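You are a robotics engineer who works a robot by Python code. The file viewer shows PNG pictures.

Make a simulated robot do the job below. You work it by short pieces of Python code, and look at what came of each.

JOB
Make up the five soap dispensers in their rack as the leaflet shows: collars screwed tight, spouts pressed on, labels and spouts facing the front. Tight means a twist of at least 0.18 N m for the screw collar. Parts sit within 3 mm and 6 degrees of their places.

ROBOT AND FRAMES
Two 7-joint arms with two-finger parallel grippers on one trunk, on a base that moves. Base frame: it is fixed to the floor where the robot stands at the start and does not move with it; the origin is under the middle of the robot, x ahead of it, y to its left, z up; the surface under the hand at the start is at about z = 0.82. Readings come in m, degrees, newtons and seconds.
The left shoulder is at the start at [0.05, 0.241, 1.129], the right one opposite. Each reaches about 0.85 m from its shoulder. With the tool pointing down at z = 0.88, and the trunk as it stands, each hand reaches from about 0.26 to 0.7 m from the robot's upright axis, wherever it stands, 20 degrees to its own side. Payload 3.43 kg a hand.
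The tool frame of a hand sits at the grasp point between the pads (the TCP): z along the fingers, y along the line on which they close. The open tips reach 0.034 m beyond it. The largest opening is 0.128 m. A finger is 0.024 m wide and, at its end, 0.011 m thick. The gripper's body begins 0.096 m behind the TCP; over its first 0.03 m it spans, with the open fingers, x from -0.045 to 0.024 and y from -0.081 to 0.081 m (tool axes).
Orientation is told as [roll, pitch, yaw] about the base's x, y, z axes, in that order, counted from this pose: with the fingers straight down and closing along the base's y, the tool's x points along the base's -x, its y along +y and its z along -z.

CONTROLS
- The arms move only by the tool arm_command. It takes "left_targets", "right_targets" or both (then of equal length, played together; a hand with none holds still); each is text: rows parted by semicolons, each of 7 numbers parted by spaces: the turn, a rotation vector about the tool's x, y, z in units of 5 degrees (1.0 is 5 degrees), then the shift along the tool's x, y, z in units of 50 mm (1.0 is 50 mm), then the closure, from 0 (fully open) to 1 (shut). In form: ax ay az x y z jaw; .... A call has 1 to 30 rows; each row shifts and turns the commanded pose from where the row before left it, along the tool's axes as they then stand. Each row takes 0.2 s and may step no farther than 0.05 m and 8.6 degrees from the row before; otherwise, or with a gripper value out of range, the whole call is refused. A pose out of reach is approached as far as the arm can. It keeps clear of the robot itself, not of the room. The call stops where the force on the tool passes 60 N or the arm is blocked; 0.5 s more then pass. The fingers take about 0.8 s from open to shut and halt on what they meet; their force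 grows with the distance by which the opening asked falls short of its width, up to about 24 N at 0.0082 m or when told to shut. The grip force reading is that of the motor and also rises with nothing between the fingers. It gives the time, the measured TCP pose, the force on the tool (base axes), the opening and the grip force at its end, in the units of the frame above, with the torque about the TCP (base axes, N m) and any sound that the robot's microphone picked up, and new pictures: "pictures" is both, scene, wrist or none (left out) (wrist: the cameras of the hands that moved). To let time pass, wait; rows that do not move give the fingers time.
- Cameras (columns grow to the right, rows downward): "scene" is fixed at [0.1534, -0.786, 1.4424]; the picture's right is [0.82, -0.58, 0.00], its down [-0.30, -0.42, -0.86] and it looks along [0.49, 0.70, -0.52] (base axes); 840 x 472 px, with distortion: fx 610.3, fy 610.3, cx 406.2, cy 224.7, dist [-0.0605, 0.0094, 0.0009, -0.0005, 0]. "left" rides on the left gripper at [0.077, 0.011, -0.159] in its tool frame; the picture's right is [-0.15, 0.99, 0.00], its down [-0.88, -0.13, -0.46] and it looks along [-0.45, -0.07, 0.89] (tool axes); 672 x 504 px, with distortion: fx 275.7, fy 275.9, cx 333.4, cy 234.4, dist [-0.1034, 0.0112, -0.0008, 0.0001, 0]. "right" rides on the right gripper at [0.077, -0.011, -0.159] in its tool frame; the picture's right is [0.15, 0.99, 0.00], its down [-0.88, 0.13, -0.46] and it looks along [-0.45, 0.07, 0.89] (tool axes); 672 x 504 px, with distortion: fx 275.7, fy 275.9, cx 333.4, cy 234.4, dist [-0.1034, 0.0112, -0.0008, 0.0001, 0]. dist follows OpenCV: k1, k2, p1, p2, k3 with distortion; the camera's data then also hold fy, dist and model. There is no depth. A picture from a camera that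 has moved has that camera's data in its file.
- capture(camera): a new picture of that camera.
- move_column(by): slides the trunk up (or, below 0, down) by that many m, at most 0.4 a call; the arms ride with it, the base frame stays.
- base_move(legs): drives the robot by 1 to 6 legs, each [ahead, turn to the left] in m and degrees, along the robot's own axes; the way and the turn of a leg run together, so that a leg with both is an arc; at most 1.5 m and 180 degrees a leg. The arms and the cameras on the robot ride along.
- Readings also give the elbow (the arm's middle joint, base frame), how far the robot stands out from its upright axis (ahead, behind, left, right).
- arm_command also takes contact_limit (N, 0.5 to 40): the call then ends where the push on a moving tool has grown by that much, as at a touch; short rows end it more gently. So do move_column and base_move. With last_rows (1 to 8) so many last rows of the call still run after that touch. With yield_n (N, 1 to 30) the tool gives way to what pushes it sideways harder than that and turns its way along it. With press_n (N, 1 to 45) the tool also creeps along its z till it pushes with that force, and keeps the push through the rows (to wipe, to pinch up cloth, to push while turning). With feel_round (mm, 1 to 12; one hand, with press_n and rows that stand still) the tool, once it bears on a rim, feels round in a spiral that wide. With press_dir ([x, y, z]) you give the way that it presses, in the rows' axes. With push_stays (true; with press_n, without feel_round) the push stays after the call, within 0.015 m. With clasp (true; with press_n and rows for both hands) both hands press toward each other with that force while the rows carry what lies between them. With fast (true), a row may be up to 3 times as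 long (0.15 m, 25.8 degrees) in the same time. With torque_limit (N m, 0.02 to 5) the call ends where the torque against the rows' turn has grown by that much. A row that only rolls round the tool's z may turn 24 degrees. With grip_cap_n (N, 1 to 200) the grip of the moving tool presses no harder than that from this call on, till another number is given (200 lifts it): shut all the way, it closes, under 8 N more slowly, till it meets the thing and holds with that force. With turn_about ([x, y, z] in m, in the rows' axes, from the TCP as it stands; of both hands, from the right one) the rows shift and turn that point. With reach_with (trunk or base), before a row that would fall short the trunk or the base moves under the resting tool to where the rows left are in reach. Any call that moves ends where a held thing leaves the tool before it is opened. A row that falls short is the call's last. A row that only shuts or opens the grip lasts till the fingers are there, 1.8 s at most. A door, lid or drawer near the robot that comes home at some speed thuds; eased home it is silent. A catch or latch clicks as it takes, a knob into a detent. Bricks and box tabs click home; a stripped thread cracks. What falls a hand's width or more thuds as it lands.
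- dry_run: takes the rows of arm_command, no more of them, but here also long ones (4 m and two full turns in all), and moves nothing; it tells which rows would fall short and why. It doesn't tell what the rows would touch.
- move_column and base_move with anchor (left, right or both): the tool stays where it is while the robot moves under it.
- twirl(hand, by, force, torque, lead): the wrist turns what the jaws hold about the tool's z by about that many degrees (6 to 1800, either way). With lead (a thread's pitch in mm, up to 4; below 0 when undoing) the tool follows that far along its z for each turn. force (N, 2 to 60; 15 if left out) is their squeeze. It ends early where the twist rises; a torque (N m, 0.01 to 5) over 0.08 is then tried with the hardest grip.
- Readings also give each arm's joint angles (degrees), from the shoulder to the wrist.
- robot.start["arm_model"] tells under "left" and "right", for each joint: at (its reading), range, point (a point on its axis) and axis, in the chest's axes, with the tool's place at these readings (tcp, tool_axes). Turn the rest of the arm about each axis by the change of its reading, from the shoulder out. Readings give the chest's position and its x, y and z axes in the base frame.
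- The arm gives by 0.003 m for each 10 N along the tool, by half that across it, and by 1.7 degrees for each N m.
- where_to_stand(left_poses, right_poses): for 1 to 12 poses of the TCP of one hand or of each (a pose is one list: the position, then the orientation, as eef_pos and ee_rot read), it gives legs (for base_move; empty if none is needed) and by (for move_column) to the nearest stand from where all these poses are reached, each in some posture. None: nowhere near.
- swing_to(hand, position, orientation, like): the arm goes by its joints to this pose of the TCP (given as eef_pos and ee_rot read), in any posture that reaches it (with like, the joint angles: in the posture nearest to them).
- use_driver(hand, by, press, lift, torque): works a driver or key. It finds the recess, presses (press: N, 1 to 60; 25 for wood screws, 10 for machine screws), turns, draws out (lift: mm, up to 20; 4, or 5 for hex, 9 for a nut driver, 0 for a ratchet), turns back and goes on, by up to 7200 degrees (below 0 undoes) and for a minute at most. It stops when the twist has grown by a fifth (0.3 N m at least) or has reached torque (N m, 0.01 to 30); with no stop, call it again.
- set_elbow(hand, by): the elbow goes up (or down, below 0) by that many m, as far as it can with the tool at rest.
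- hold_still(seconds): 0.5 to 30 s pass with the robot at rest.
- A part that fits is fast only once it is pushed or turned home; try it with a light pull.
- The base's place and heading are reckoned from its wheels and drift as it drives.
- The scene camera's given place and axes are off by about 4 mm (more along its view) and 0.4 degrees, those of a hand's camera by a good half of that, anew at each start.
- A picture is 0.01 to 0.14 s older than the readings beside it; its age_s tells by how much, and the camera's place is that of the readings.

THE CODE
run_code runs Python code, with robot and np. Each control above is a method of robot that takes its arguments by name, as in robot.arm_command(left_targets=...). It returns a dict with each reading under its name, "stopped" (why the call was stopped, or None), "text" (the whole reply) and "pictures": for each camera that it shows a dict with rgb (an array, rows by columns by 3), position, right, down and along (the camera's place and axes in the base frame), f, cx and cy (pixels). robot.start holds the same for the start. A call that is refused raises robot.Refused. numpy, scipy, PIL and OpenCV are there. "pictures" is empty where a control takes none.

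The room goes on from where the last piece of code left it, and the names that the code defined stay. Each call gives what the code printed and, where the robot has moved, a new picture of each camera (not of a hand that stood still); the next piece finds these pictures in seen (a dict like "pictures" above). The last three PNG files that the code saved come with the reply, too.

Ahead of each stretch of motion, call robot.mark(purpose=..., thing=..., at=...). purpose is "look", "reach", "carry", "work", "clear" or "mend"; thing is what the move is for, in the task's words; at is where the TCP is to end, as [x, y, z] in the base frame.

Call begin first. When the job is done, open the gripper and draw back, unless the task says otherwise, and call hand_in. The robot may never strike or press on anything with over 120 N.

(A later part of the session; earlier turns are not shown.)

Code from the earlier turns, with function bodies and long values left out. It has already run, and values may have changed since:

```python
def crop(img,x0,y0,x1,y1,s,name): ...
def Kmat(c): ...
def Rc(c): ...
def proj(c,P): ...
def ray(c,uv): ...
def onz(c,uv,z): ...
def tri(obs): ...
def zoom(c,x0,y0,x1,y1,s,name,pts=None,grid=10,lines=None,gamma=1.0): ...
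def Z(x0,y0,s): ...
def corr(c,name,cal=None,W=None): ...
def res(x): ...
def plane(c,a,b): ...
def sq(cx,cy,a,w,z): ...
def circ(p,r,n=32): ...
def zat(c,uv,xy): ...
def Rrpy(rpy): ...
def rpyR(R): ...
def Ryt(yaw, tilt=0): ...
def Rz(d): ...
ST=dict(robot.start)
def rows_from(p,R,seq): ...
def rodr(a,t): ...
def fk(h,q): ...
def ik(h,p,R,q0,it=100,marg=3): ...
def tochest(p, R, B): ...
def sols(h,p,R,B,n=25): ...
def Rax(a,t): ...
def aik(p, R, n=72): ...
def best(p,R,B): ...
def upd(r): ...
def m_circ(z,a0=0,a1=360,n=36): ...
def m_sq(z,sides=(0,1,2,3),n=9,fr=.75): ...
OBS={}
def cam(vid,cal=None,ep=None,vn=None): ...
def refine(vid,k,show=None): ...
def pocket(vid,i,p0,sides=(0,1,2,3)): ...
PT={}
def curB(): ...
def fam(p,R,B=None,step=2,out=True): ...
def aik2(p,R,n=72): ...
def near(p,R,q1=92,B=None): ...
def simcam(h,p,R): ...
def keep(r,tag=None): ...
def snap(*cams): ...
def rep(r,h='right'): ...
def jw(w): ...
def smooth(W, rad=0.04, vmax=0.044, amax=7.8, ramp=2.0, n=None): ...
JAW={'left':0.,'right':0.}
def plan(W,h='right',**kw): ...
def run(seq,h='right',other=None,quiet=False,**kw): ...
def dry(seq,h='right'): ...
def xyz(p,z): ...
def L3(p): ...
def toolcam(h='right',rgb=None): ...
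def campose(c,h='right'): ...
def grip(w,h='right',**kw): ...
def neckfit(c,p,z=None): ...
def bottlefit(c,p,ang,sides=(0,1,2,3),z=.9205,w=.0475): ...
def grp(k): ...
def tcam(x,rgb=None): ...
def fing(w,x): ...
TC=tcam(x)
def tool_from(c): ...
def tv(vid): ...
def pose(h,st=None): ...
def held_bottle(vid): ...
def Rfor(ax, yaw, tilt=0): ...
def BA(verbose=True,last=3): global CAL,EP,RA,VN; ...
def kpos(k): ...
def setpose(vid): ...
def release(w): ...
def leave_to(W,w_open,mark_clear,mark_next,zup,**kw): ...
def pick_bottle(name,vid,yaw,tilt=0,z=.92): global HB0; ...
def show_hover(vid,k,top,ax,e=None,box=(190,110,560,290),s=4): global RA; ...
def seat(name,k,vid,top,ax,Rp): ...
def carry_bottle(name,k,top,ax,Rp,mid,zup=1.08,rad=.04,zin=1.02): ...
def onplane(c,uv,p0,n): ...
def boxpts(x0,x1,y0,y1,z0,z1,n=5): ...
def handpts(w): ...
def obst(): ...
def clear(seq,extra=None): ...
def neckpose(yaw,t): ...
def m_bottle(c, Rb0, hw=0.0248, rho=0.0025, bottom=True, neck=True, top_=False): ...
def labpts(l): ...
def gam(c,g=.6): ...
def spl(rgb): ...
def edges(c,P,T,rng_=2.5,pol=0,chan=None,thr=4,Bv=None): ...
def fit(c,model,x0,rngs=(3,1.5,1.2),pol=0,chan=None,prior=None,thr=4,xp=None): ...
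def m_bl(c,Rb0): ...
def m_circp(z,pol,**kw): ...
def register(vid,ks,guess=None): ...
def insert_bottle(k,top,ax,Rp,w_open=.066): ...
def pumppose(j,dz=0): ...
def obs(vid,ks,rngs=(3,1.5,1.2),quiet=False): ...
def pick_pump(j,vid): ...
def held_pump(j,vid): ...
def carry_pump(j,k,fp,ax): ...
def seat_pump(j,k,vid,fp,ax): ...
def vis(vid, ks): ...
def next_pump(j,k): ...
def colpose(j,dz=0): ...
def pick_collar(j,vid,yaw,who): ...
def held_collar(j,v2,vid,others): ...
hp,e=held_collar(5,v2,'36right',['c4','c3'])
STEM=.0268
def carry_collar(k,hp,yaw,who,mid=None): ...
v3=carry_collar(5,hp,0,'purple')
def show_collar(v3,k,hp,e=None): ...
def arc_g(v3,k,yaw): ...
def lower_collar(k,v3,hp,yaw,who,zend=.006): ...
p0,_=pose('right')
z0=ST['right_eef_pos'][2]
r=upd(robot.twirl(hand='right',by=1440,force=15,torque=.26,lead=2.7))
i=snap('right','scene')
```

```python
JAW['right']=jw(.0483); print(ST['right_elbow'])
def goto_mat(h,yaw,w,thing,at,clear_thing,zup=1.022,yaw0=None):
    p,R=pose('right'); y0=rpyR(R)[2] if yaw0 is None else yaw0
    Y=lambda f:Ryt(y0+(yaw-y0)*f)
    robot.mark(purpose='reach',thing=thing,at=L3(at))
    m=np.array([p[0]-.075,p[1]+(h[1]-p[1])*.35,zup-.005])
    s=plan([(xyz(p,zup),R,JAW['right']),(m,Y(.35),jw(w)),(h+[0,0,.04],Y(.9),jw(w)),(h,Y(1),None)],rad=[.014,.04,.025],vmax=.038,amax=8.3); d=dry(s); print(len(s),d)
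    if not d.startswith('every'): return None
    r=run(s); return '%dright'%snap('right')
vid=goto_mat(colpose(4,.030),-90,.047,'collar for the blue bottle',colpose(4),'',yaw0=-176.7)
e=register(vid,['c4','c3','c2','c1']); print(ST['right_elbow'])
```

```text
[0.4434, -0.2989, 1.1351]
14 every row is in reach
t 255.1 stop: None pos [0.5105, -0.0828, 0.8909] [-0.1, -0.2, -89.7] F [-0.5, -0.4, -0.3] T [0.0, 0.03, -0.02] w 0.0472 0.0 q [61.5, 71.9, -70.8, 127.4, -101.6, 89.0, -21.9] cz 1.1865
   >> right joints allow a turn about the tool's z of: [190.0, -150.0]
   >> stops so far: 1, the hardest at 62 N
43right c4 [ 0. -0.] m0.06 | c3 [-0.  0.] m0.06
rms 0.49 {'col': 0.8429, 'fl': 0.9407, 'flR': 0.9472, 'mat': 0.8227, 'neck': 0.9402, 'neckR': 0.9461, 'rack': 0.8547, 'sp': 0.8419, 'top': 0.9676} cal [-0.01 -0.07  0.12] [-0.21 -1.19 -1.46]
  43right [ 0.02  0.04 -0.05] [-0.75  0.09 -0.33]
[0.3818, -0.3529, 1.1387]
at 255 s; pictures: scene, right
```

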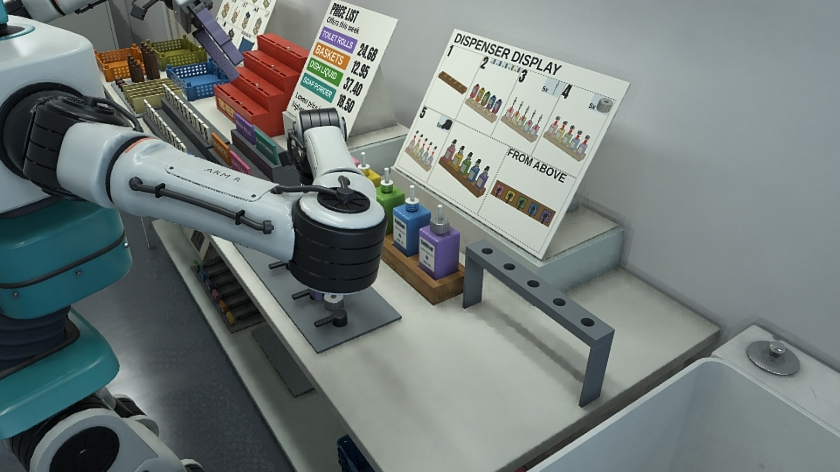

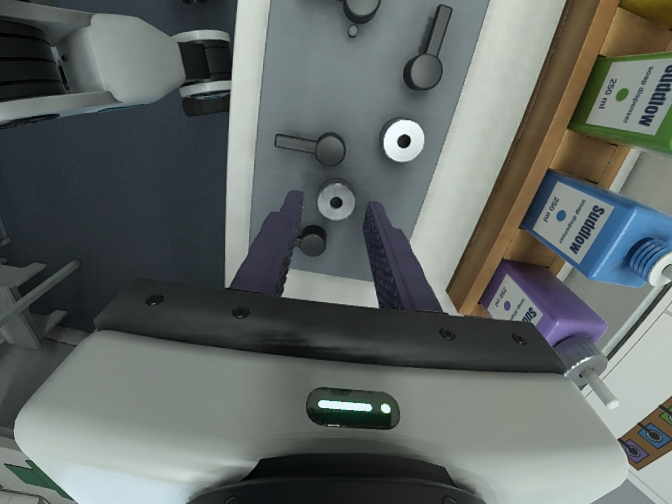

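```python
def carry_collar(k,hp,yaw0,yaw,who):
    p,R=pose('right'); Rp=Ryt(yaw); hov=PT['g%d'%k]+[0,0,STEM+.020+.007]-Rp@hp
    Y=lambda f:Ryt(yaw0+(yaw-yaw0)*f)
    fr=hov+[-.06,0,.012]
    s=plan([(xyz(p,p[2]+.045),R),(fr,Y(.75)),(hov+[0,0,.012],Y(.97)),(hov,Rp)],rad=[.02,.035,.012],vmax=.036,amax=8.3); d=dry(s); print(len(s),d)
    if not d.startswith('every'): return None
    robot.mark(purpose='carry',thing='collar onto the %s bottle'%who,at=L3(hov-[0,0,.045]))
    r=run(s); return '%dright'%snap('right','scene')
v2=pick_collar(4,vid,-90,'blue')
hp,e=held_collar(4,v2,vid,['c3'])
if abs(hp[0])<.002 and .028<ST['right_grip_width']<.034:
    setpose(v2); YW=25; v3=carry_collar(4,hp,-90,YW,'blue')
    e=register(v3,vis(v3,['g1','g2','g3','c3','c2','c1'])); show_collar(v3,4,hp)
```

```text
t 256.8 stop: None pos [0.5123, -0.0807, 0.8624] [0.0, 0.1, -90.0] F [-0.4, 0.3, 0.9] T [0.01, -0.02, -0.02] w 0.0442 0.0 q [58.1, 71.0, -72.8, 125.6, -105.8, 85.1, -21.9] cz 1.1865
   >> right joints allow a turn about the tool's z of: [190.0, -150.0]
   >> stops so far: 1, the hardest at 62 N
t 257.9 stop: None pos [0.5122, -0.0808, 0.8625] [0.0, 0.1, -90.0] F [-0.3, -0.9, -0.9] T [-0.04, -0.01, 0.0] w 0.0314 24.3 q [58.0, 71.0, -72.7, 125.6, -105.8, 85.1, -21.9] cz 1.1865
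   >> right joints allow a turn about the tool's z of: [190.0, -150.0]
   >> stops so far: 1, the hardest at 62 N
44right c3 [-0.  0.] m0.07
rms 0.49 {'col': 0.8429, 'fl': 0.9407, 'flR': 0.9472, 'mat': 0.8226, 'neck': 0.9402, 'neckR': 0.9461, 'rack': 0.8547, 'sp': 0.8419, 'top': 0.9676} cal [-0.01 -0.07  0.12] [-0.21 -1.2  -1.45]
  44right [ 0.01 -0.    0.  ] [ 0.03  0.18 -0.01]
hole in tool mm [-0.5  -0.12 19.9 ] r 0.004897690265445613 0.17645998707554367 tool [ 0.5133 -0.0808  0.8628] [ -0.0439   0.2467 -90.1437]
17 every row is in reach
t 261.7 stop: None pos [0.6908, -0.0498, 1.0215] [-0.1, -0.2, 24.9] F [-0.3, -0.1, 0.7] T [-0.02, -0.02, -0.01] w 0.0314 23.9 q [90.1, 47.6, -76.7, 81.8, -92.2, 103.1, -156.8] cz 1.1842
   >> right joints allow a turn about the tool's z of: [330.0, -10.0]
   >> stops so far: 1, the hardest at 62 N
45right g2 [-0.1  0.1] m0.09 | g3 [ 0.  -0.1] m0.11 | c3 [-0.  0.] m0.06 | c2 [ 0.1 -0. ] m0.06 | c1 [-0.  0.] m0.06
rms 0.49 {'col': 0.8429, 'fl': 0.9407, 'flR': 0.9473, 'mat': 0.8227, 'neck': 0.9402, 'neckR': 0.9461, 'rack': 0.8547, 'sp': 0.842, 'top': 0.9676} cal [-0.01 -0.07  0.12] [-0.23 -1.18 -1.46]
  45right [-0.06 -0.02  0.04] [ 0.35 -0.09 -0.98]
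corr mm [  0.4  -0.8 -53.6] [-0.3677 -0.1372 24.9384]
at 262 s; pictures: scene, right, a.png
```

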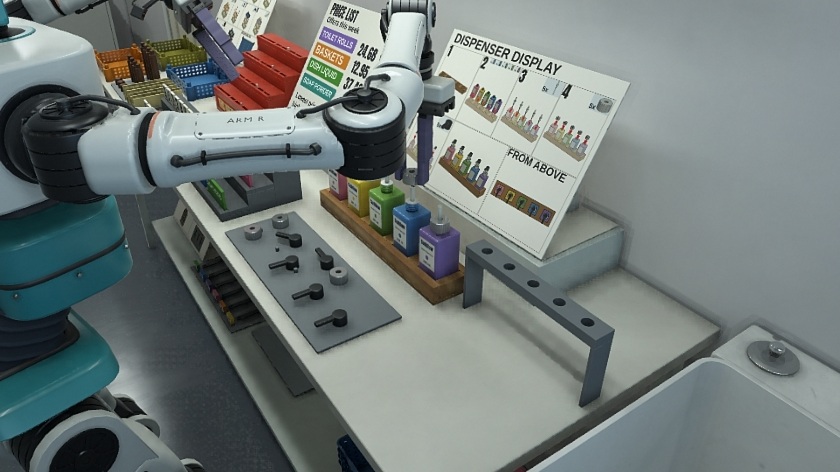

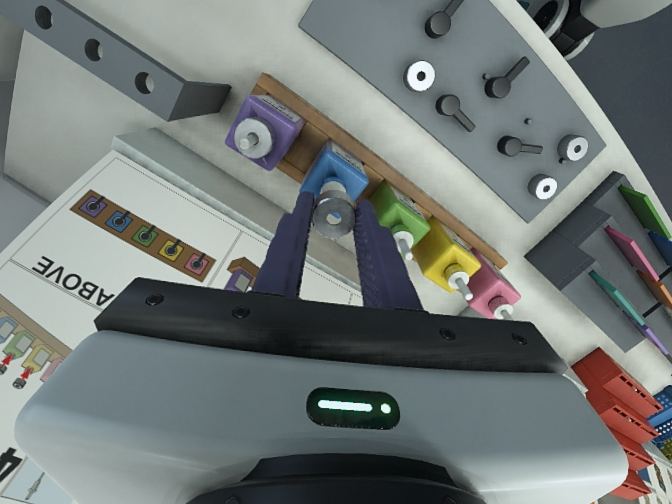

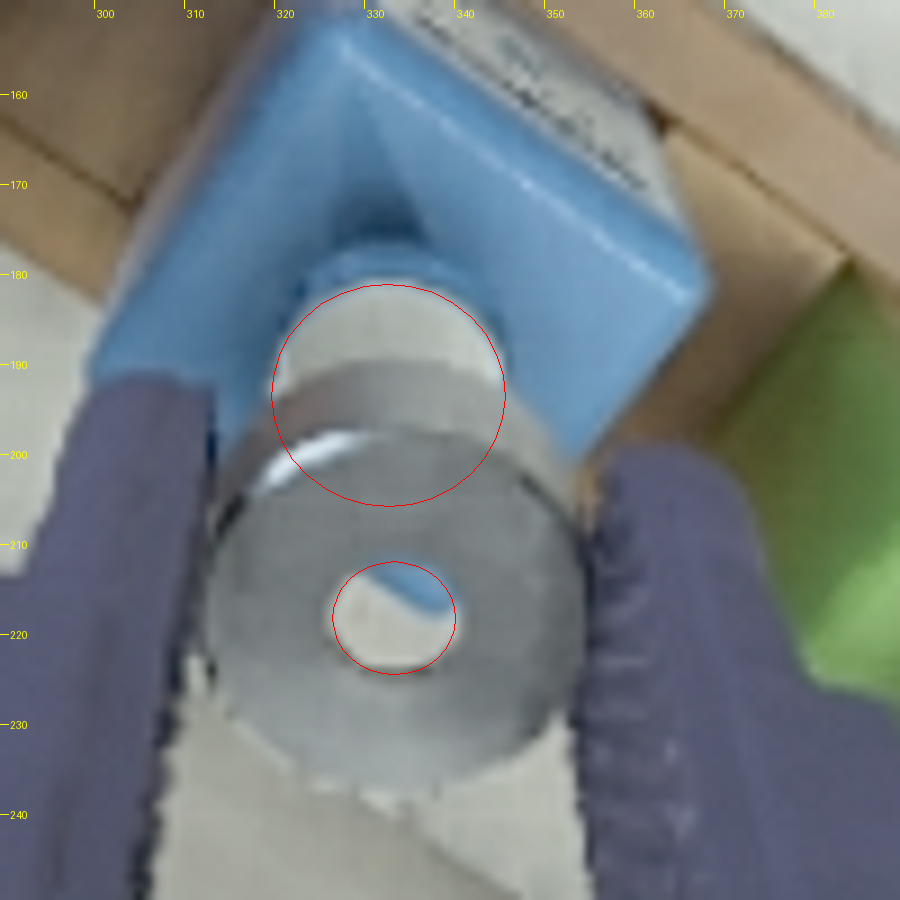

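```python
def q7(): return ST['right_joint angles'][6]
def brief(r,tag=''):
    print(tag,'t',r['clock'],'q7',q7(),'pos',r['right_eef_pos'],r['right_ee_rot'],'F',r['right_wrist_force'],'T',r['right_ft_torque'],'w',r['right_grip_width'],r['right_gripper_force'],'|',(r['stopped'] or '')[:90],*[l for l in r['text'].split('\n') if any(w in l.lower() for w in('sound','heard','crack','click','thud','short'))])
def stroke(deg,ta,step=23.9,limit=.12,press=3,**kw):
    n=int(np.ceil(deg/step)); a=q7()
    r=upd(robot.arm_command(right_targets='; '.join(['0 0 %.4f 0 0 0 1'%(deg/n/5)]*n),press_n=press,torque_limit=limit,turn_about=ta,pictures='none',**kw)); JAW['right']=1.
    brief(r,'stroke'); return q7()-a,r
def back(deg,ta,**kw):
    n=int(np.ceil(deg/23.9)); j=jw(.041)
    r=upd(robot.arm_command(right_targets='; '.join(['0 0 0 0 0 0 %.4f'%j]+['0 0 %.4f 0 0 0 %.4f'%(-deg/n/5,j)]*n+['0 0 0 0 0 0 1']),turn_about=ta,pictures='none',**kw))
    brief(r,'back  '); return r
def run_down(hp,who):
    ta=[float(hp[0]),0,.025]; p0,_=pose('right'); tot=0
    robot.mark(purpose='work',thing='screw the collar onto the %s bottle'%who,at=L3(p0-[0,0,.009]))
    for i in range(3):
        if i:
            r=back(q7()+162,ta)
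            if r['stopped']: return tot,p0,False
        a,r=stroke(162-q7(),ta); tot+=a
        print('   total',round(tot),'sank',round((p0[2]-pose('right')[0][2])*1000,1))
        if r['stopped']: return tot,p0,False
    return tot,p0,True
d=lower_collar(4,v3,hp,YW,'blue',zend=.008)
if .009<d<.016:
    tot,p0,ok=run_down(hp,'blue')
i=snap('right','scene'); zoom(cam('%dright'%i),290,160,390,260,8,'a.png',gamma=.7); zoom(cam('%dscene'%i),390,165,445,235,12,'b.png',gamma=.8)
```

```text
flange arc d mm [-0.23 -0.23] 0.06331891422666924 22
t 266.0 stop: stopped in row 18 (right hand): the force on the tool changed by as much as was asked; the commanded pose now lies on the row's line, as far along as the tool got pos [0.6906, -0.05, 0.9779] [0.1, 0.0, 24.9] F [0.5, 0.2, 0.3] T [-0.03, 0.01, 0.02] w 0.0314 24.0 q [85.6, 48.5, -77.8, 82.8, -93.9, 98.5, -156.9] cz 1.1842
   >> right joints allow a turn about the tool's z of: [330.0, -10.0]
   >> stops so far: 1, the hardest at 62 N
   >> stopped in row 18 (right hand): the force on the tool changed by as much as was asked; the commanded pose now lies on the row's line, as far along as the tool got
collar top over flange mm [-0.8  0.9 11.3]
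stroke t 269.7 q7 161.1 pos [0.6907, -0.0492, 0.9763] [0.3, -0.3, 65.9] F [-1.6, 0.3, 2.6] T [0.02, 0.11, 0.05] w 0.0314 24.2 | 
   total 318 sank 2.8
back   t 274.0 q7 -161.7 pos [0.6914, -0.0497, 0.9748] [0.3, 0.0, 29.3] F [-0.1, 0.5, 0.7] T [0.0, 0.02, 0.0] w 0.0309 23.8 | 
stroke t 277.7 q7 161.1 pos [0.6911, -0.0492, 0.9725] [0.2, 0.1, 65.4] F [-0.2, 0.1, 1.4] T [0.06, 0.11, 0.06] w 0.0305 23.8 | 
   total 641 sank 7.1
back   t 282.4 q7 -161.2 pos [0.6916, -0.0492, 0.972] [0.4, -0.2, 28.9] F [-0.1, 0.3, 0.7] T [0.01, 0.03, -0.02] w 0.0297 23.7 | 
stroke t 286.2 q7 160.7 pos [0.6915, -0.0494, 0.9692] [0.2, -0.1, 65.1] F [-0.4, -0.1, 2.8] T [-0.09, 0.01, 0.01] w 0.029 23.8 | 
   total 963 sank 9.9
at 286 s; pictures: scene, right, a.png, b.png
```

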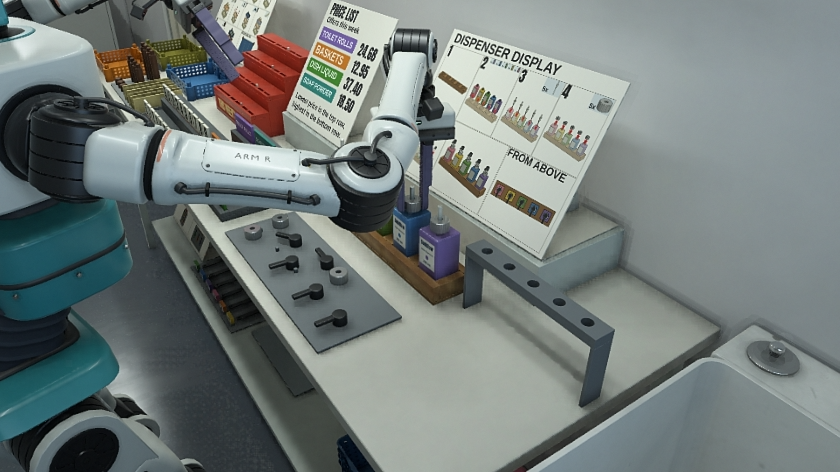

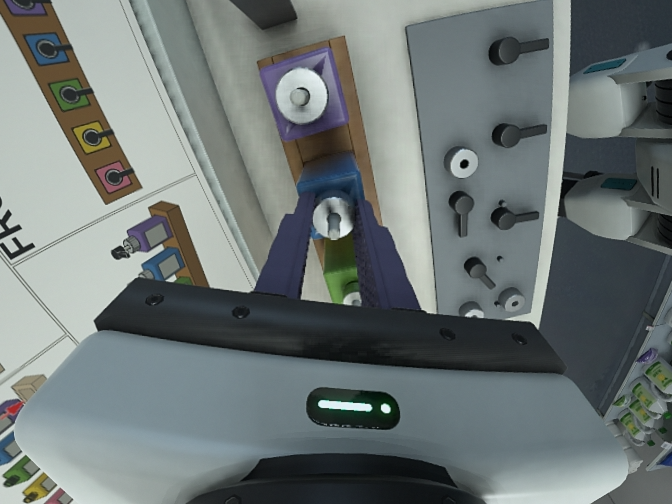

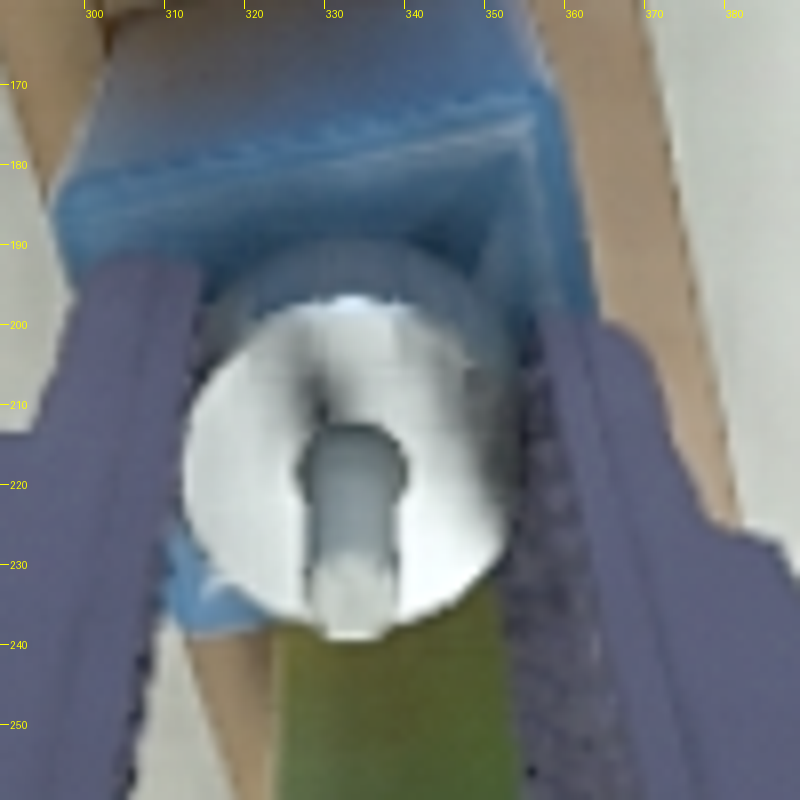

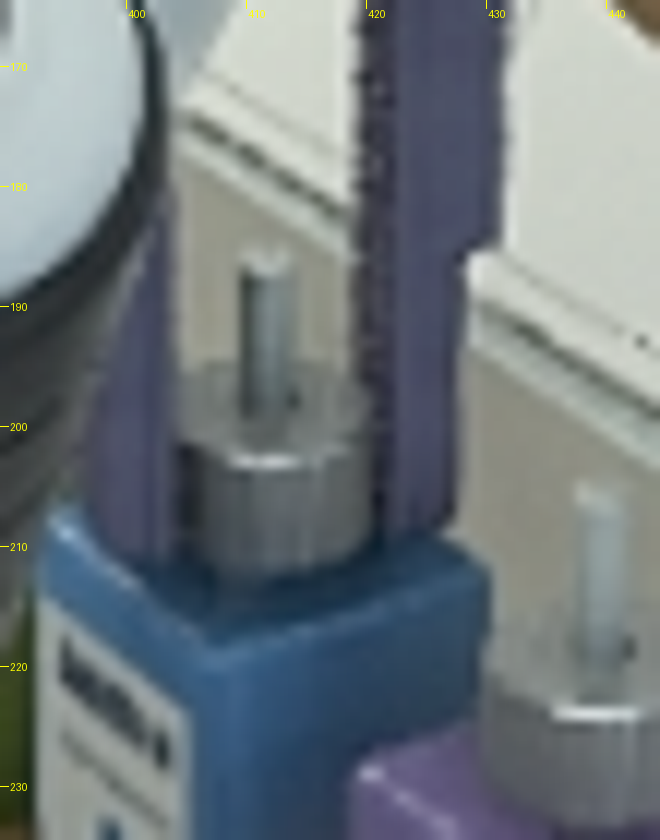

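```python
ta=[float(hp[0]),0,.025]
r=back(q7()+100,ta,grip_cap_n=10)
a,r=stroke(240,ta,step=8,limit=.10,press=2); tot+=a; print(tot,(p0[2]-pose('right')[0][2])*1000); print(r['text'])
```

```text
back   t 290.7 q7 -98.9 pos [0.6902, -0.0488, 0.9674] [0.4, 0.4, -33.6] F [0.8, -0.1, 0.1] T [-0.03, -0.02, -0.01] w 0.0308 9.1 | 
stroke t 294.4 q7 19.4 pos [0.6906, -0.0489, 0.9666] [-0.1, -0.1, -152.4] F [-1.0, 0.5, -0.1] T [0.0, -0.04, -0.04] w 0.0308 9.4 | stopped in row 17 (right hand): the torque grew by the amount asked; the commanded pose is
1081.0 10.422873728624493
clock: 294.4
left_eef_pos: [0.5748, 0.4359, 1.1075]
left_ee_rot: [-32.0, -24.3, 0.4]
left_wrist_force: [0.0, 0.4, -0.3]
left_ft_torque: [-0.03, 0.0, 0.04]
left_grip_width: 0.128
left_gripper_force: 0.1
left_joint angles: [91.9, 54.6, -73.5, 91.2, -67.3, 74.7, -163.4]
left_elbow: [0.2215, 0.6522, 1.1968]
right_eef_pos: [0.6906, -0.0489, 0.9666]
right_ee_rot: [-0.1, -0.1, -152.4]
right_wrist_force: [-1.0, 0.5, -0.1]
right_ft_torque: [0.0, -0.04, -0.04]
right_grip_width: 0.0308
right_gripper_force: 9.4
right_joint angles: [76.8, 46.8, -66.2, 82.7, -100.7, 102.6, 19.4]
right_elbow: [0.4767, -0.2487, 1.1405]
right joints allow a turn about the tool's z of: [150.0, -190.0]
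trunk travel left (down, up): [-0.356, 0.045]
robot x, y, heading: [0.1032, 0.1217, 14.4]
stands out: [0.625, 0.28, 0.55, 0.525]
chest position: [0.1014, 0.1229, 1.185]
chest axes: [[0.9692, 0.2463, 0.0], [-0.2463, 0.9692, -0.0001], [-0.0001, 0.0001, 1.0]]
stops so far: 1, the hardest at 62 N
stopped in row 17 (right hand): the torque grew by the amount asked; the commanded pose is now the measured one
at 294 s; pictures: scene, right
```

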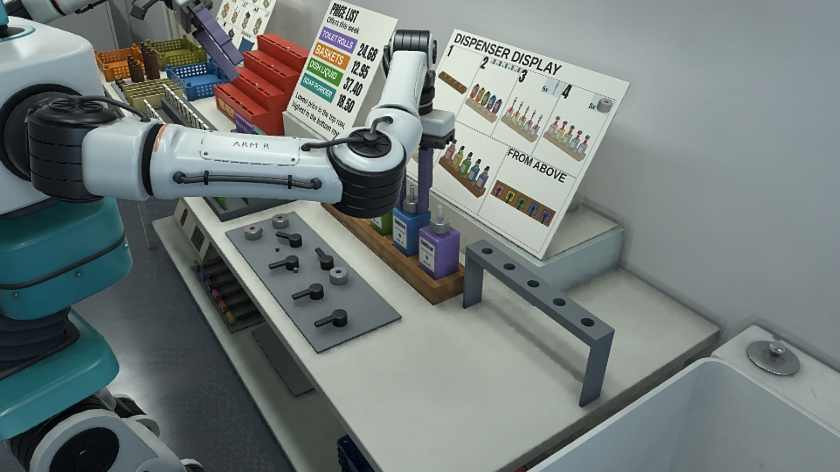

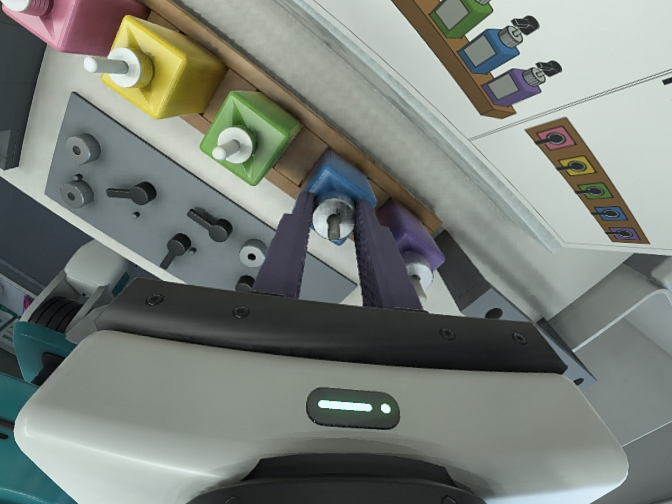

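```python
def tighten(ta,step=2.5,limit=.26):
    a=q7()
    r=upd(robot.arm_command(right_targets='; '.join(['0 0 0 0 0 0 1']+['0 0 %.4f 0 0 0 1'%(step/5)]*29),torque_limit=limit,turn_about=ta,grip_cap_n=200,pictures='none')); brief(r,'tight '); print('   turned',q7()-a); return r
r=tighten(ta); print(r['text'].split('\n')[-3:])
i=snap('right','scene'); zoom(cam('%dscene'%i),380,165,470,310,6,'b.png',gamma=.8)
```

```text
tight  t 295.8 q7 24.6 pos [0.6908, -0.0494, 0.9666] [-0.3, -0.1, -157.6] F [0.8, 0.3, 0.1] T [-0.02, 0.03, -0.02] w 0.0309 23.7 | stopped in row 5 (right hand): the torque grew by the amount asked; the commanded pose is 
   turned 5.200000000000003
['chest axes: [[0.9692, 0.2462, 0.0], [-0.2462, 0.9692, 0.0], [0.0, 0.0, 1.0]]', 'stops so far: 1, the hardest at 62 N', 'stopped in row 5 (right hand): the torque grew by the amount asked; the commanded pose is now the measured one']
at 296 s; pictures: scene, right, b.png
```

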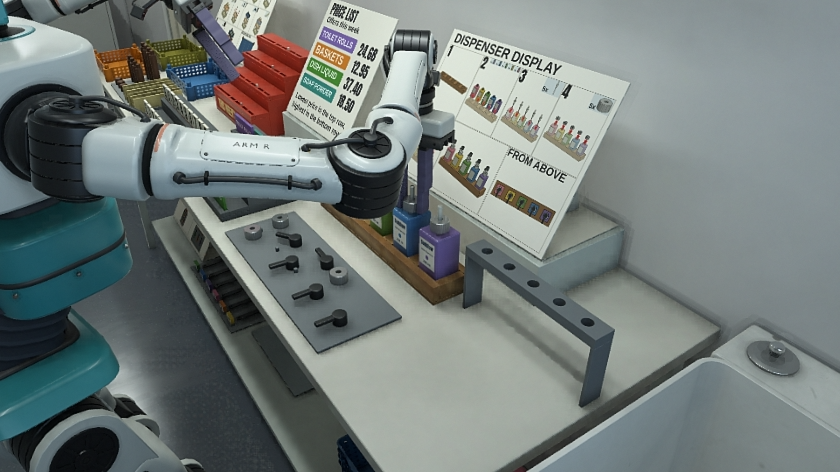

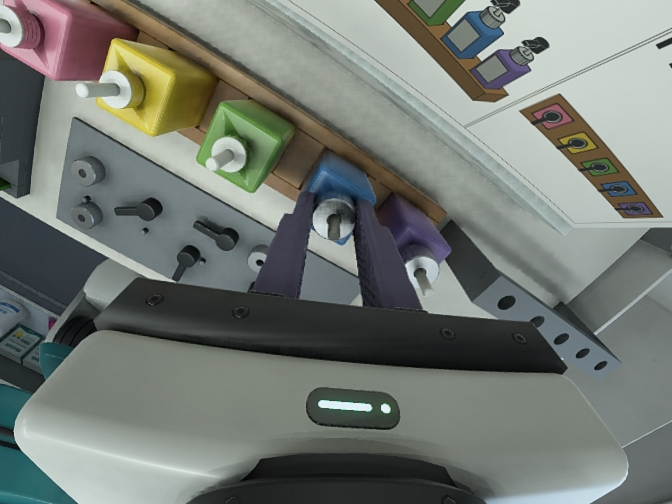

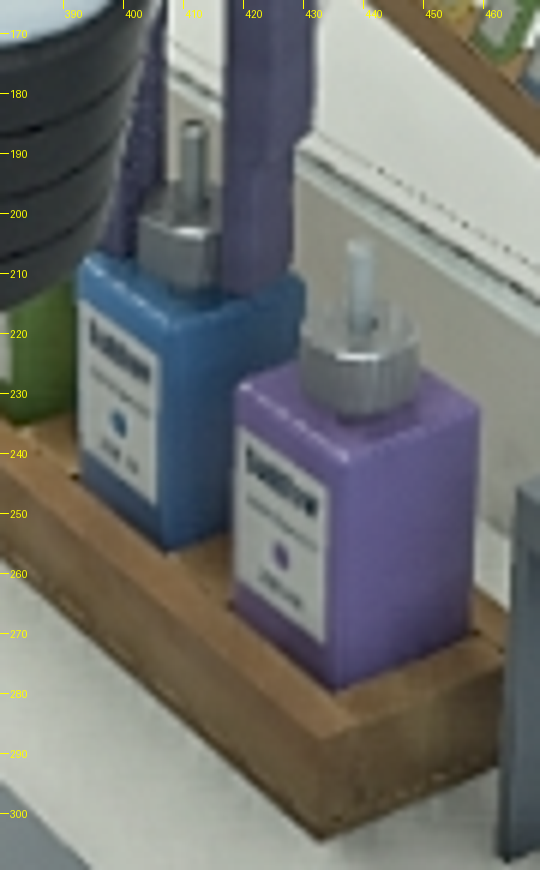

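```python
def yaw_for(k,q=-160):
    P=xyz(PT['g%d'%k],1.0); a=near(P,Ryt(0),ST['right_joint angles'][0]+15); return float(a[6]-q)
def next_collar(j,k,yaw,who,prev,yaw0):
    p,R=pose('right'); robot.mark(purpose='clear',thing='collar of the %s bottle'%prev,at=L3(xyz(p,1.022))); grip(.046)
    vid=goto_mat(colpose(j,.030),yaw,.047,'collar for the %s bottle'%who,colpose(j),'',yaw0=yaw0)
    if vid is None or ST['stopped']: return None
    others=[c for c in vis(vid,['c%d'%i for i in range(1,j)])]
    register(vid,['c%d'%j]+others)
    if (vid,'c%d'%j) not in OBS: print('collar not found'); return None
    v2=pick_collar(j,vid,yaw,who)
    if v2 is None: return None
    hp,e=held_collar(j,v2,vid,vis(v2,others))
    if not(abs(hp[0])<.002 and .028<ST['right_grip_width']<.034): return None
    setpose(v2); YW=min(yaw_for(k,-157),40); v3=carry_collar(k,hp,yaw,YW,who)
    e=register(v3,vis(v3,['g%d'%i for i in range(1,k)]+['c%d'%i for i in range(1,j)])); show_collar(v3,k,hp)
    return v3,hp,YW
print([round(yaw_for(k)) for k in(1,2,3,4)])
res_=next_collar(3,3,-105,'green','blue',-157.6)
```

```text
[35, 37, 34, 28]
t 296.4 stop: None pos [0.6908, -0.0493, 0.9666] [-0.3, -0.1, -157.6] F [-0.5, -0.3, 0.0] T [0.0, 0.01, -0.05] w 0.0457 0.0 q [76.6, 46.8, -65.9, 82.6, -100.9, 102.8, 24.6] cz 1.185
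   >> right joints allow a turn about the tool's z of: [150.0, -190.0]
   >> stops so far: 1, the hardest at 62 N
10 every row is in reach
t 298.9 stop: None pos [0.5519, -0.0262, 0.8906] [0.0, 0.0, -105.1] F [-0.2, -0.1, -0.2] T [0.04, 0.03, -0.03] w 0.0471 0.0 q [70.2, 58.7, -77.5, 116.7, -101.1, 90.5, -3.8] cz 1.1847
   >> right joints allow a turn about the tool's z of: [180.0, -170.0]
   >> stops so far: 1, the hardest at 62 N
48right c3 [ 0. -0.] m0.07
rms 0.49 {'col': 0.8429, 'fl': 0.9407, 'flR': 0.9473, 'mat': 0.8227, 'neck': 0.9402, 'neckR': 0.9461, 'rack': 0.8547, 'sp': 0.842, 'top': 0.9676} cal [-0.02 -0.07  0.12] [-0.23 -1.21 -1.45]
  48right [ 0.03 -0.02  0.01] [ 0.32  0.46 -0.18]
t 300.6 stop: None pos [0.554, -0.0258, 0.8607] [-0.2, 0.0, -104.9] F [-0.5, 0.9, 0.4] T [0.0, 0.07, 0.02] w 0.0448 0.1 q [67.0, 57.9, -79.2, 114.9, -104.6, 87.1, -4.5] cz 1.1847
   >> right joints allow a turn about the tool's z of: [180.0, -170.0]
   >> stops so far: 1, the hardest at 62 N
t 301.6 stop: None pos [0.5541, -0.0259, 0.8605] [-0.2, 0.0, -104.9] F [0.3, -0.8, -0.3] T [-0.02, 0.0, -0.01] w 0.0299 24.1 q [67.0, 57.9, -79.3, 114.9, -104.6, 87.1, -4.5] cz 1.1847
   >> right joints allow a turn about the tool's z of: [180.0, -170.0]
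   >> stops so far: 1, the hardest at 62 N
hole in tool mm [ 0.5  -0.11 16.34] r 0.004922067009636216 0.07364142384296363 tool [ 0.5571 -0.025   0.8593] [  -0.1736    0.028  -105.0033]
19 every row is in reach
t 305.8 stop: None pos [0.6938, 0.0336, 1.0195] [-0.1, 0.0, 29.9] F [-0.5, 0.8, -0.3] T [0.0, -0.02, 0.03] w 0.0299 24.1 q [90.8, 35.6, -78.1, 76.1, -92.5, 102.2, -155.5] cz 1.1857
   >> right joints allow a turn about the tool's z of: [330.0, -10.0]
   >> stops so far: 1, the hardest at 62 N
50right g2 BAD r12.0 m0.11 | c1 [-0.1  0. ] m0.06 | c2 [ 0.1 -0.1] m0.07
rms 0.49 {'col': 0.843, 'fl': 0.9408, 'flR': 0.9473, 'mat': 0.8227, 'neck': 0.9403, 'neckR': 0.9462, 'rack': 0.8548, 'sp': 0.842, 'top': 0.9676} cal [-0.01 -0.07  0.12] [-0.2  -1.19 -1.41]
  50right [ 0.08 -0.    0.01] [-0.26  0.83  0.04]
corr mm [  2.2  -1.1 -55.8] [-0.2091  0.014  30.0511]
at 306 s; pictures: scene, right, a.png
```

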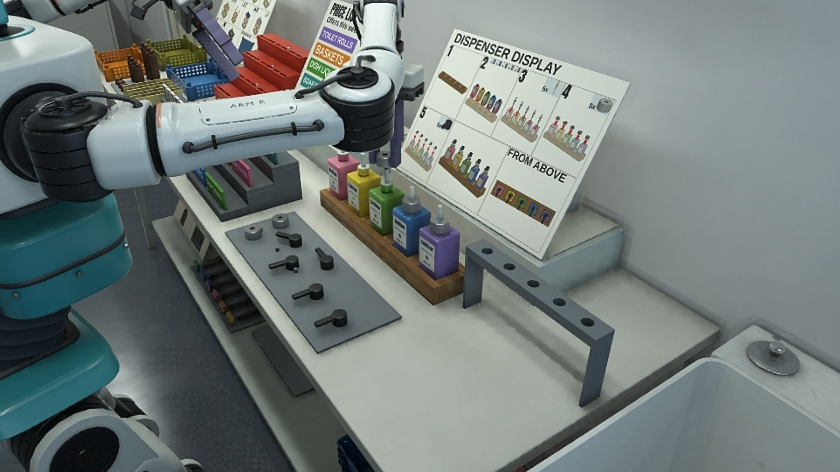

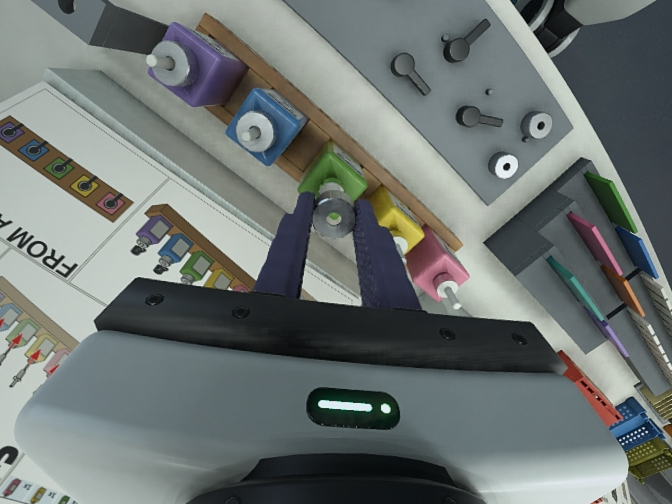

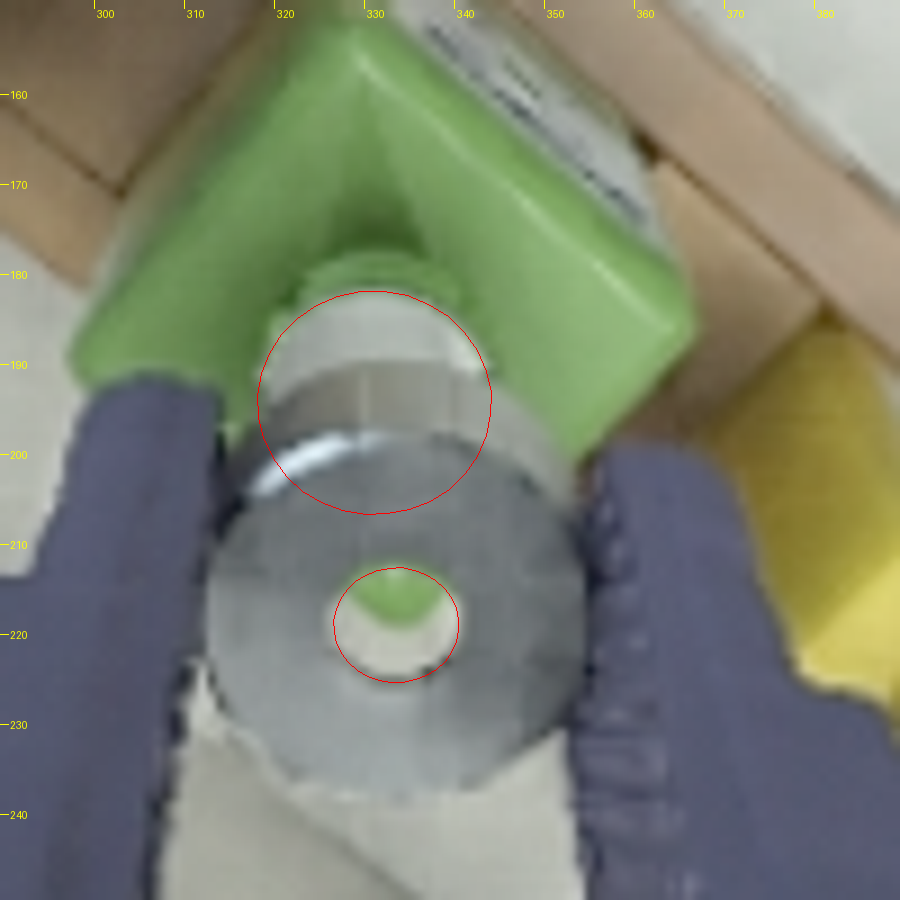

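```python
def rez(hp,z):
    o=TC['position']; return o+(hp-o)*(z-o[2])/(hp[2]-o[2])
def screw(k,v3,hp,YW,who):
    d=lower_collar(k,v3,hp,YW,who,zend=.008)
    if not .009<d<.016: print('not on the thread'); return False
    tot,p0,ok=run_down(hp,who); ta=[float(hp[0]),0,.025]
    if not ok: return False
    r=back(q7()+140,ta,grip_cap_n=10)
    if r['stopped']: return False
    a,r=stroke(270,ta,step=9,limit=.10,press=2); tot+=a; print('   total',tot,'sank',(p0[2]-pose('right')[0][2])*1000)
    if not(r['stopped'] and 'torque' in r['stopped']) or tot<1030: print('no seat as expected'); return False
    r=tighten(ta)
    return bool(r['stopped'] and 'torque' in r['stopped'])
v3,hp,YW=res_; hp=rez(hp,.0175); print(hp)
ok=screw(3,v3,hp,YW,'green'); print(ok)
i=snap('right','scene'); zoom(cam('%dright'%i),290,160,390,260,8,'a.png',gamma=.7)
```

```text
[-0.     -0.      0.0175]
flange arc d mm [ 0.09 -0.13] 0.07257513309602823 22
t 310.0 stop: stopped in row 18 (right hand): the force on the tool changed by as much as was asked; the commanded pose now lies on the row's line, as far along as the tool got pos [0.6933, 0.0327, 0.9761] [-0.2, 0.0, 29.8] F [0.7, 0.1, -0.4] T [0.0, 0.01, -0.03] w 0.0299 23.8 q [86.7, 36.4, -79.5, 77.1, -94.7, 97.8, -155.4] cz 1.1856
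   >> right joints allow a turn about the tool's z of: [330.0, -10.0]
   >> stops so far: 1, the hardest at 62 N
   >> stopped in row 18 (right hand): the force on the tool changed by as much as was asked; the commanded pose now lies on the row's line, as far along as the tool got
collar top over flange mm [-0.9  1.3 11.7]
stroke t 313.5 q7 161.3 pos [0.6927, 0.0315, 0.9743] [0.0, -0.2, 72.1] F [-2.5, 1.1, 1.8] T [-0.01, 0.02, 0.01] w 0.0299 23.3 | 
   total 317 sank 3.5
back   t 317.9 q7 -161.4 pos [0.6933, 0.0315, 0.9736] [0.1, -0.1, 35.7] F [-0.3, -0.4, -0.6] T [0.0, 0.0, 0.01] w 0.0307 24.0 | 
stroke t 321.7 q7 160.9 pos [0.6929, 0.0321, 0.9689] [0.0, 0.0, 72.4] F [0.4, 1.2, 2.6] T [0.01, 0.02, 0.02] w 0.0307 23.8 | 
   total 639 sank 5.6
back   t 326.2 q7 -160.9 pos [0.6944, 0.0316, 0.9692] [0.2, -0.4, 35.0] F [-0.2, 0.1, -0.4] T [0.03, 0.0, -0.01] w 0.0313 23.8 | 
stroke t 329.9 q7 160.6 pos [0.6935, 0.0331, 0.9666] [0.1, -0.4, 72.3] F [-1.4, 1.6, 2.4] T [0.09, 0.14, 0.07] w 0.0313 23.9 | 
   total 960 sank 10.5
back   t 334.6 q7 -138.4 pos [0.6939, 0.0331, 0.9656] [0.3, -0.3, 12.5] F [-0.7, 0.7, -0.4] T [0.0, -0.02, 0.0] w 0.0304 9.9 | 
stroke t 338.2 q7 -54.7 pos [0.6939, 0.0316, 0.9647] [-0.3, -0.1, -71.3] F [0.0, -0.9, 0.3] T [-0.03, -0.03, -0.01] w 0.0294 8.5 | stopped in row 10 (right hand): the torque grew by the amount asked; the commanded pose is
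   total 1044.2 sank 11.80181825773985
tight  t 339.6 q7 -49.0 pos [0.6941, 0.0312, 0.9646] [-0.1, 0.1, -77.0] F [0.5, -0.3, -0.2] T [0.01, -0.03, 0.0] w 0.0293 23.9 | stopped in row 5 (right hand): the torque grew by the amount asked; the commanded pose is 
   turned 5.700000000000003
True
at 340 s; pictures: scene, right, a.png
```

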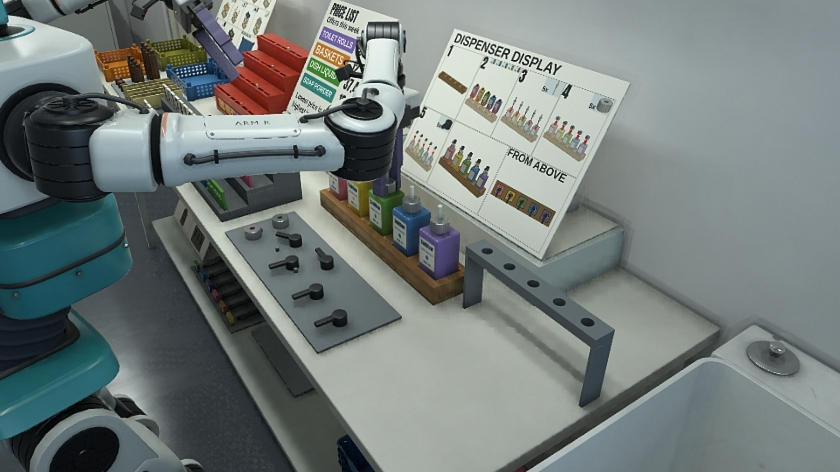

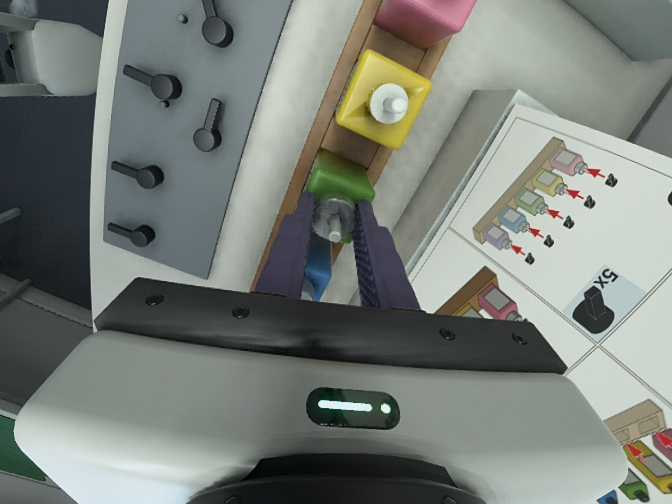

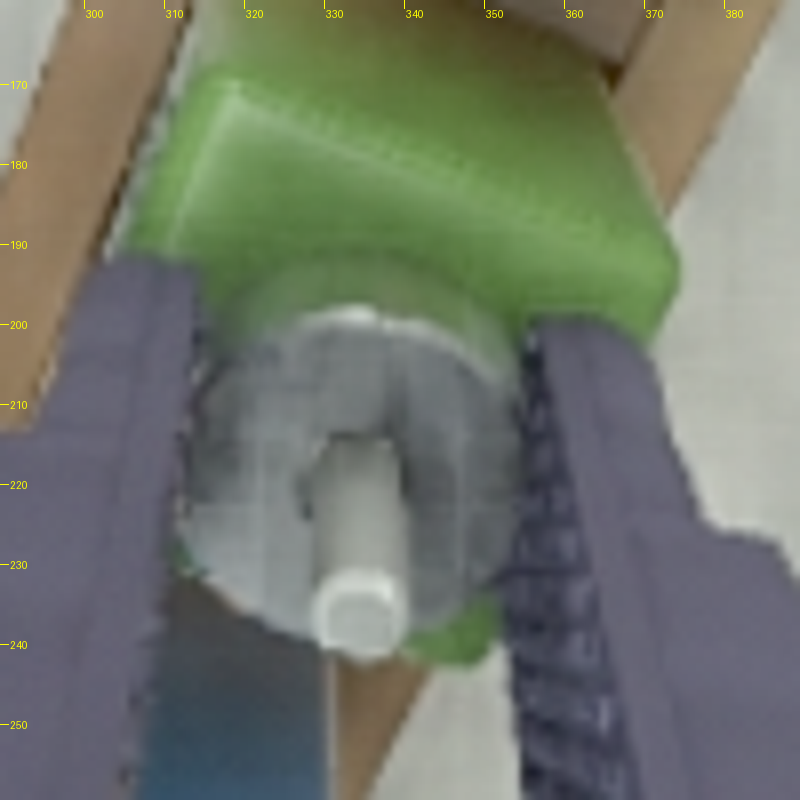

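```python
def back(deg,ta,**kw):
    n=int(np.ceil((deg-8)/23.9)); j=jw(.041)
    rows=['0 0 0 0 0 0 %.4f'%j]+['0 0 %.4f 0 0 0 %.4f'%(-(deg-8)/n/5,j)]*n+['0 0 -1.6 0 0 %.4f %.4f'%(-.0008/.05,j),'0 0 0 0 0 0 1']
    r=upd(robot.arm_command(right_targets='; '.join(rows),turn_about=ta,pictures='none',**kw)); brief(r,'back  '); return r
res_=next_collar(2,2,-25,'yellow','green',-77)
```

```text
t 340.4 stop: None pos [0.6941, 0.0312, 0.9647] [-0.1, 0.1, -77.0] F [0.2, -0.6, 0.2] T [0.0, -0.01, -0.03] w 0.0462 0.0 q [82.5, 36.1, -74.9, 77.2, -98.3, 99.0, -49.0] cz 1.1857
   >> right joints allow a turn about the tool's z of: [220.0, -120.0]
   >> stops so far: 1, the hardest at 62 N
11 every row is in reach
t 343.0 stop: None pos [0.5505, 0.2033, 0.8916] [0.1, 0.0, -24.6] F [-0.4, 0.2, 0.0] T [-0.03, 0.0, 0.02] w 0.0462 0.0 q [78.1, 17.0, -85.8, 89.9, -101.3, 90.7, -68.6] cz 1.1869
   >> right joints allow a turn about the tool's z of: [250.0, -100.0]
   >> stops so far: 1, the hardest at 62 N
52right c2 [0. 0.] m0.07 | c1 [ 0. -0.] m0.07
rms 0.49 {'col': 0.8429, 'fl': 0.9407, 'flR': 0.9473, 'mat': 0.8226, 'neck': 0.9402, 'neckR': 0.9461, 'rack': 0.8547, 'sp': 0.8419, 'top': 0.9676} cal [-0.01 -0.07  0.11] [-0.21 -1.23 -1.4 ]
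  52right [-0.03  0.02 -0.02] [-0.36 -0.47  0.02]
t 344.7 stop: None pos [0.553, 0.2034, 0.8605] [0.0, 0.1, -25.3] F [-0.1, 0.2, 0.1] T [0.01, -0.03, 0.0] w 0.0442 0.1 q [75.6, 16.6, -87.6, 88.0, -103.6, 87.8, -69.2] cz 1.1869
   >> right joints allow a turn about the tool's z of: [250.0, -100.0]
   >> stops so far: 1, the hardest at 62 N
t 345.6 stop: None pos [0.5529, 0.2033, 0.8607] [0.0, 0.2, -25.2] F [0.6, 0.3, 0.1] T [-0.02, -0.03, 0.01] w 0.0291 24.4 q [75.6, 16.6, -87.6, 88.0, -103.6, 87.8, -69.1] cz 1.1869
   >> right joints allow a turn about the tool's z of: [250.0, -100.0]
   >> stops so far: 1, the hardest at 62 N
53right c1 [0. 0.] m0.08
rms 0.49 {'col': 0.8428, 'fl': 0.9407, 'flR': 0.9472, 'mat': 0.8226, 'neck': 0.9402, 'neckR': 0.9461, 'rack': 0.8546, 'sp': 0.8419, 'top': 0.9675} cal [-0.01 -0.07  0.11] [-0.25 -1.2  -1.46]
  53right [-0.06 -0.03 -0.  ] [ 0.5  -1.27  0.25]
hole in tool mm [ 0.45  0.05 18.84] r 0.0047680730708177755 0.14449111424705044 tool [0.5554 0.2034 0.8617] [ -0.1562   0.0743 -25.2947]
11 every row is in reach
t 348.3 stop: None pos [0.6958, 0.1143, 1.0204] [-0.1, -0.3, 34.5] F [-1.2, 0.3, -0.5] T [0.0, 0.01, 0.02] w 0.0291 24.0 q [92.2, 22.6, -80.2, 65.8, -92.7, 100.3, -157.2] cz 1.1869
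   >> right joints allow a turn about the tool's z of: [330.0, -10.0]
   >> stops so far: 1, the hardest at 62 N
54right g1 BAD r11.7 m0.07 | c1 [ 0. -0.] m0.07
rms 0.48 {'col': 0.8428, 'fl': 0.9406, 'flR': 0.9472, 'mat': 0.8226, 'neck': 0.9402, 'neckR': 0.9461, 'rack': 0.8546, 'sp': 0.8418, 'top': 0.9675} cal [-0.01 -0.07  0.11] [-0.25 -1.21 -1.45]
  54right [-0.    0.01  0.  ] [-0.08 -0.04  0.02]
corr mm [  1.2   0.5 -52.7] [-0.168  -0.283  34.5104]
at 348 s; pictures: scene, right, a.png
```

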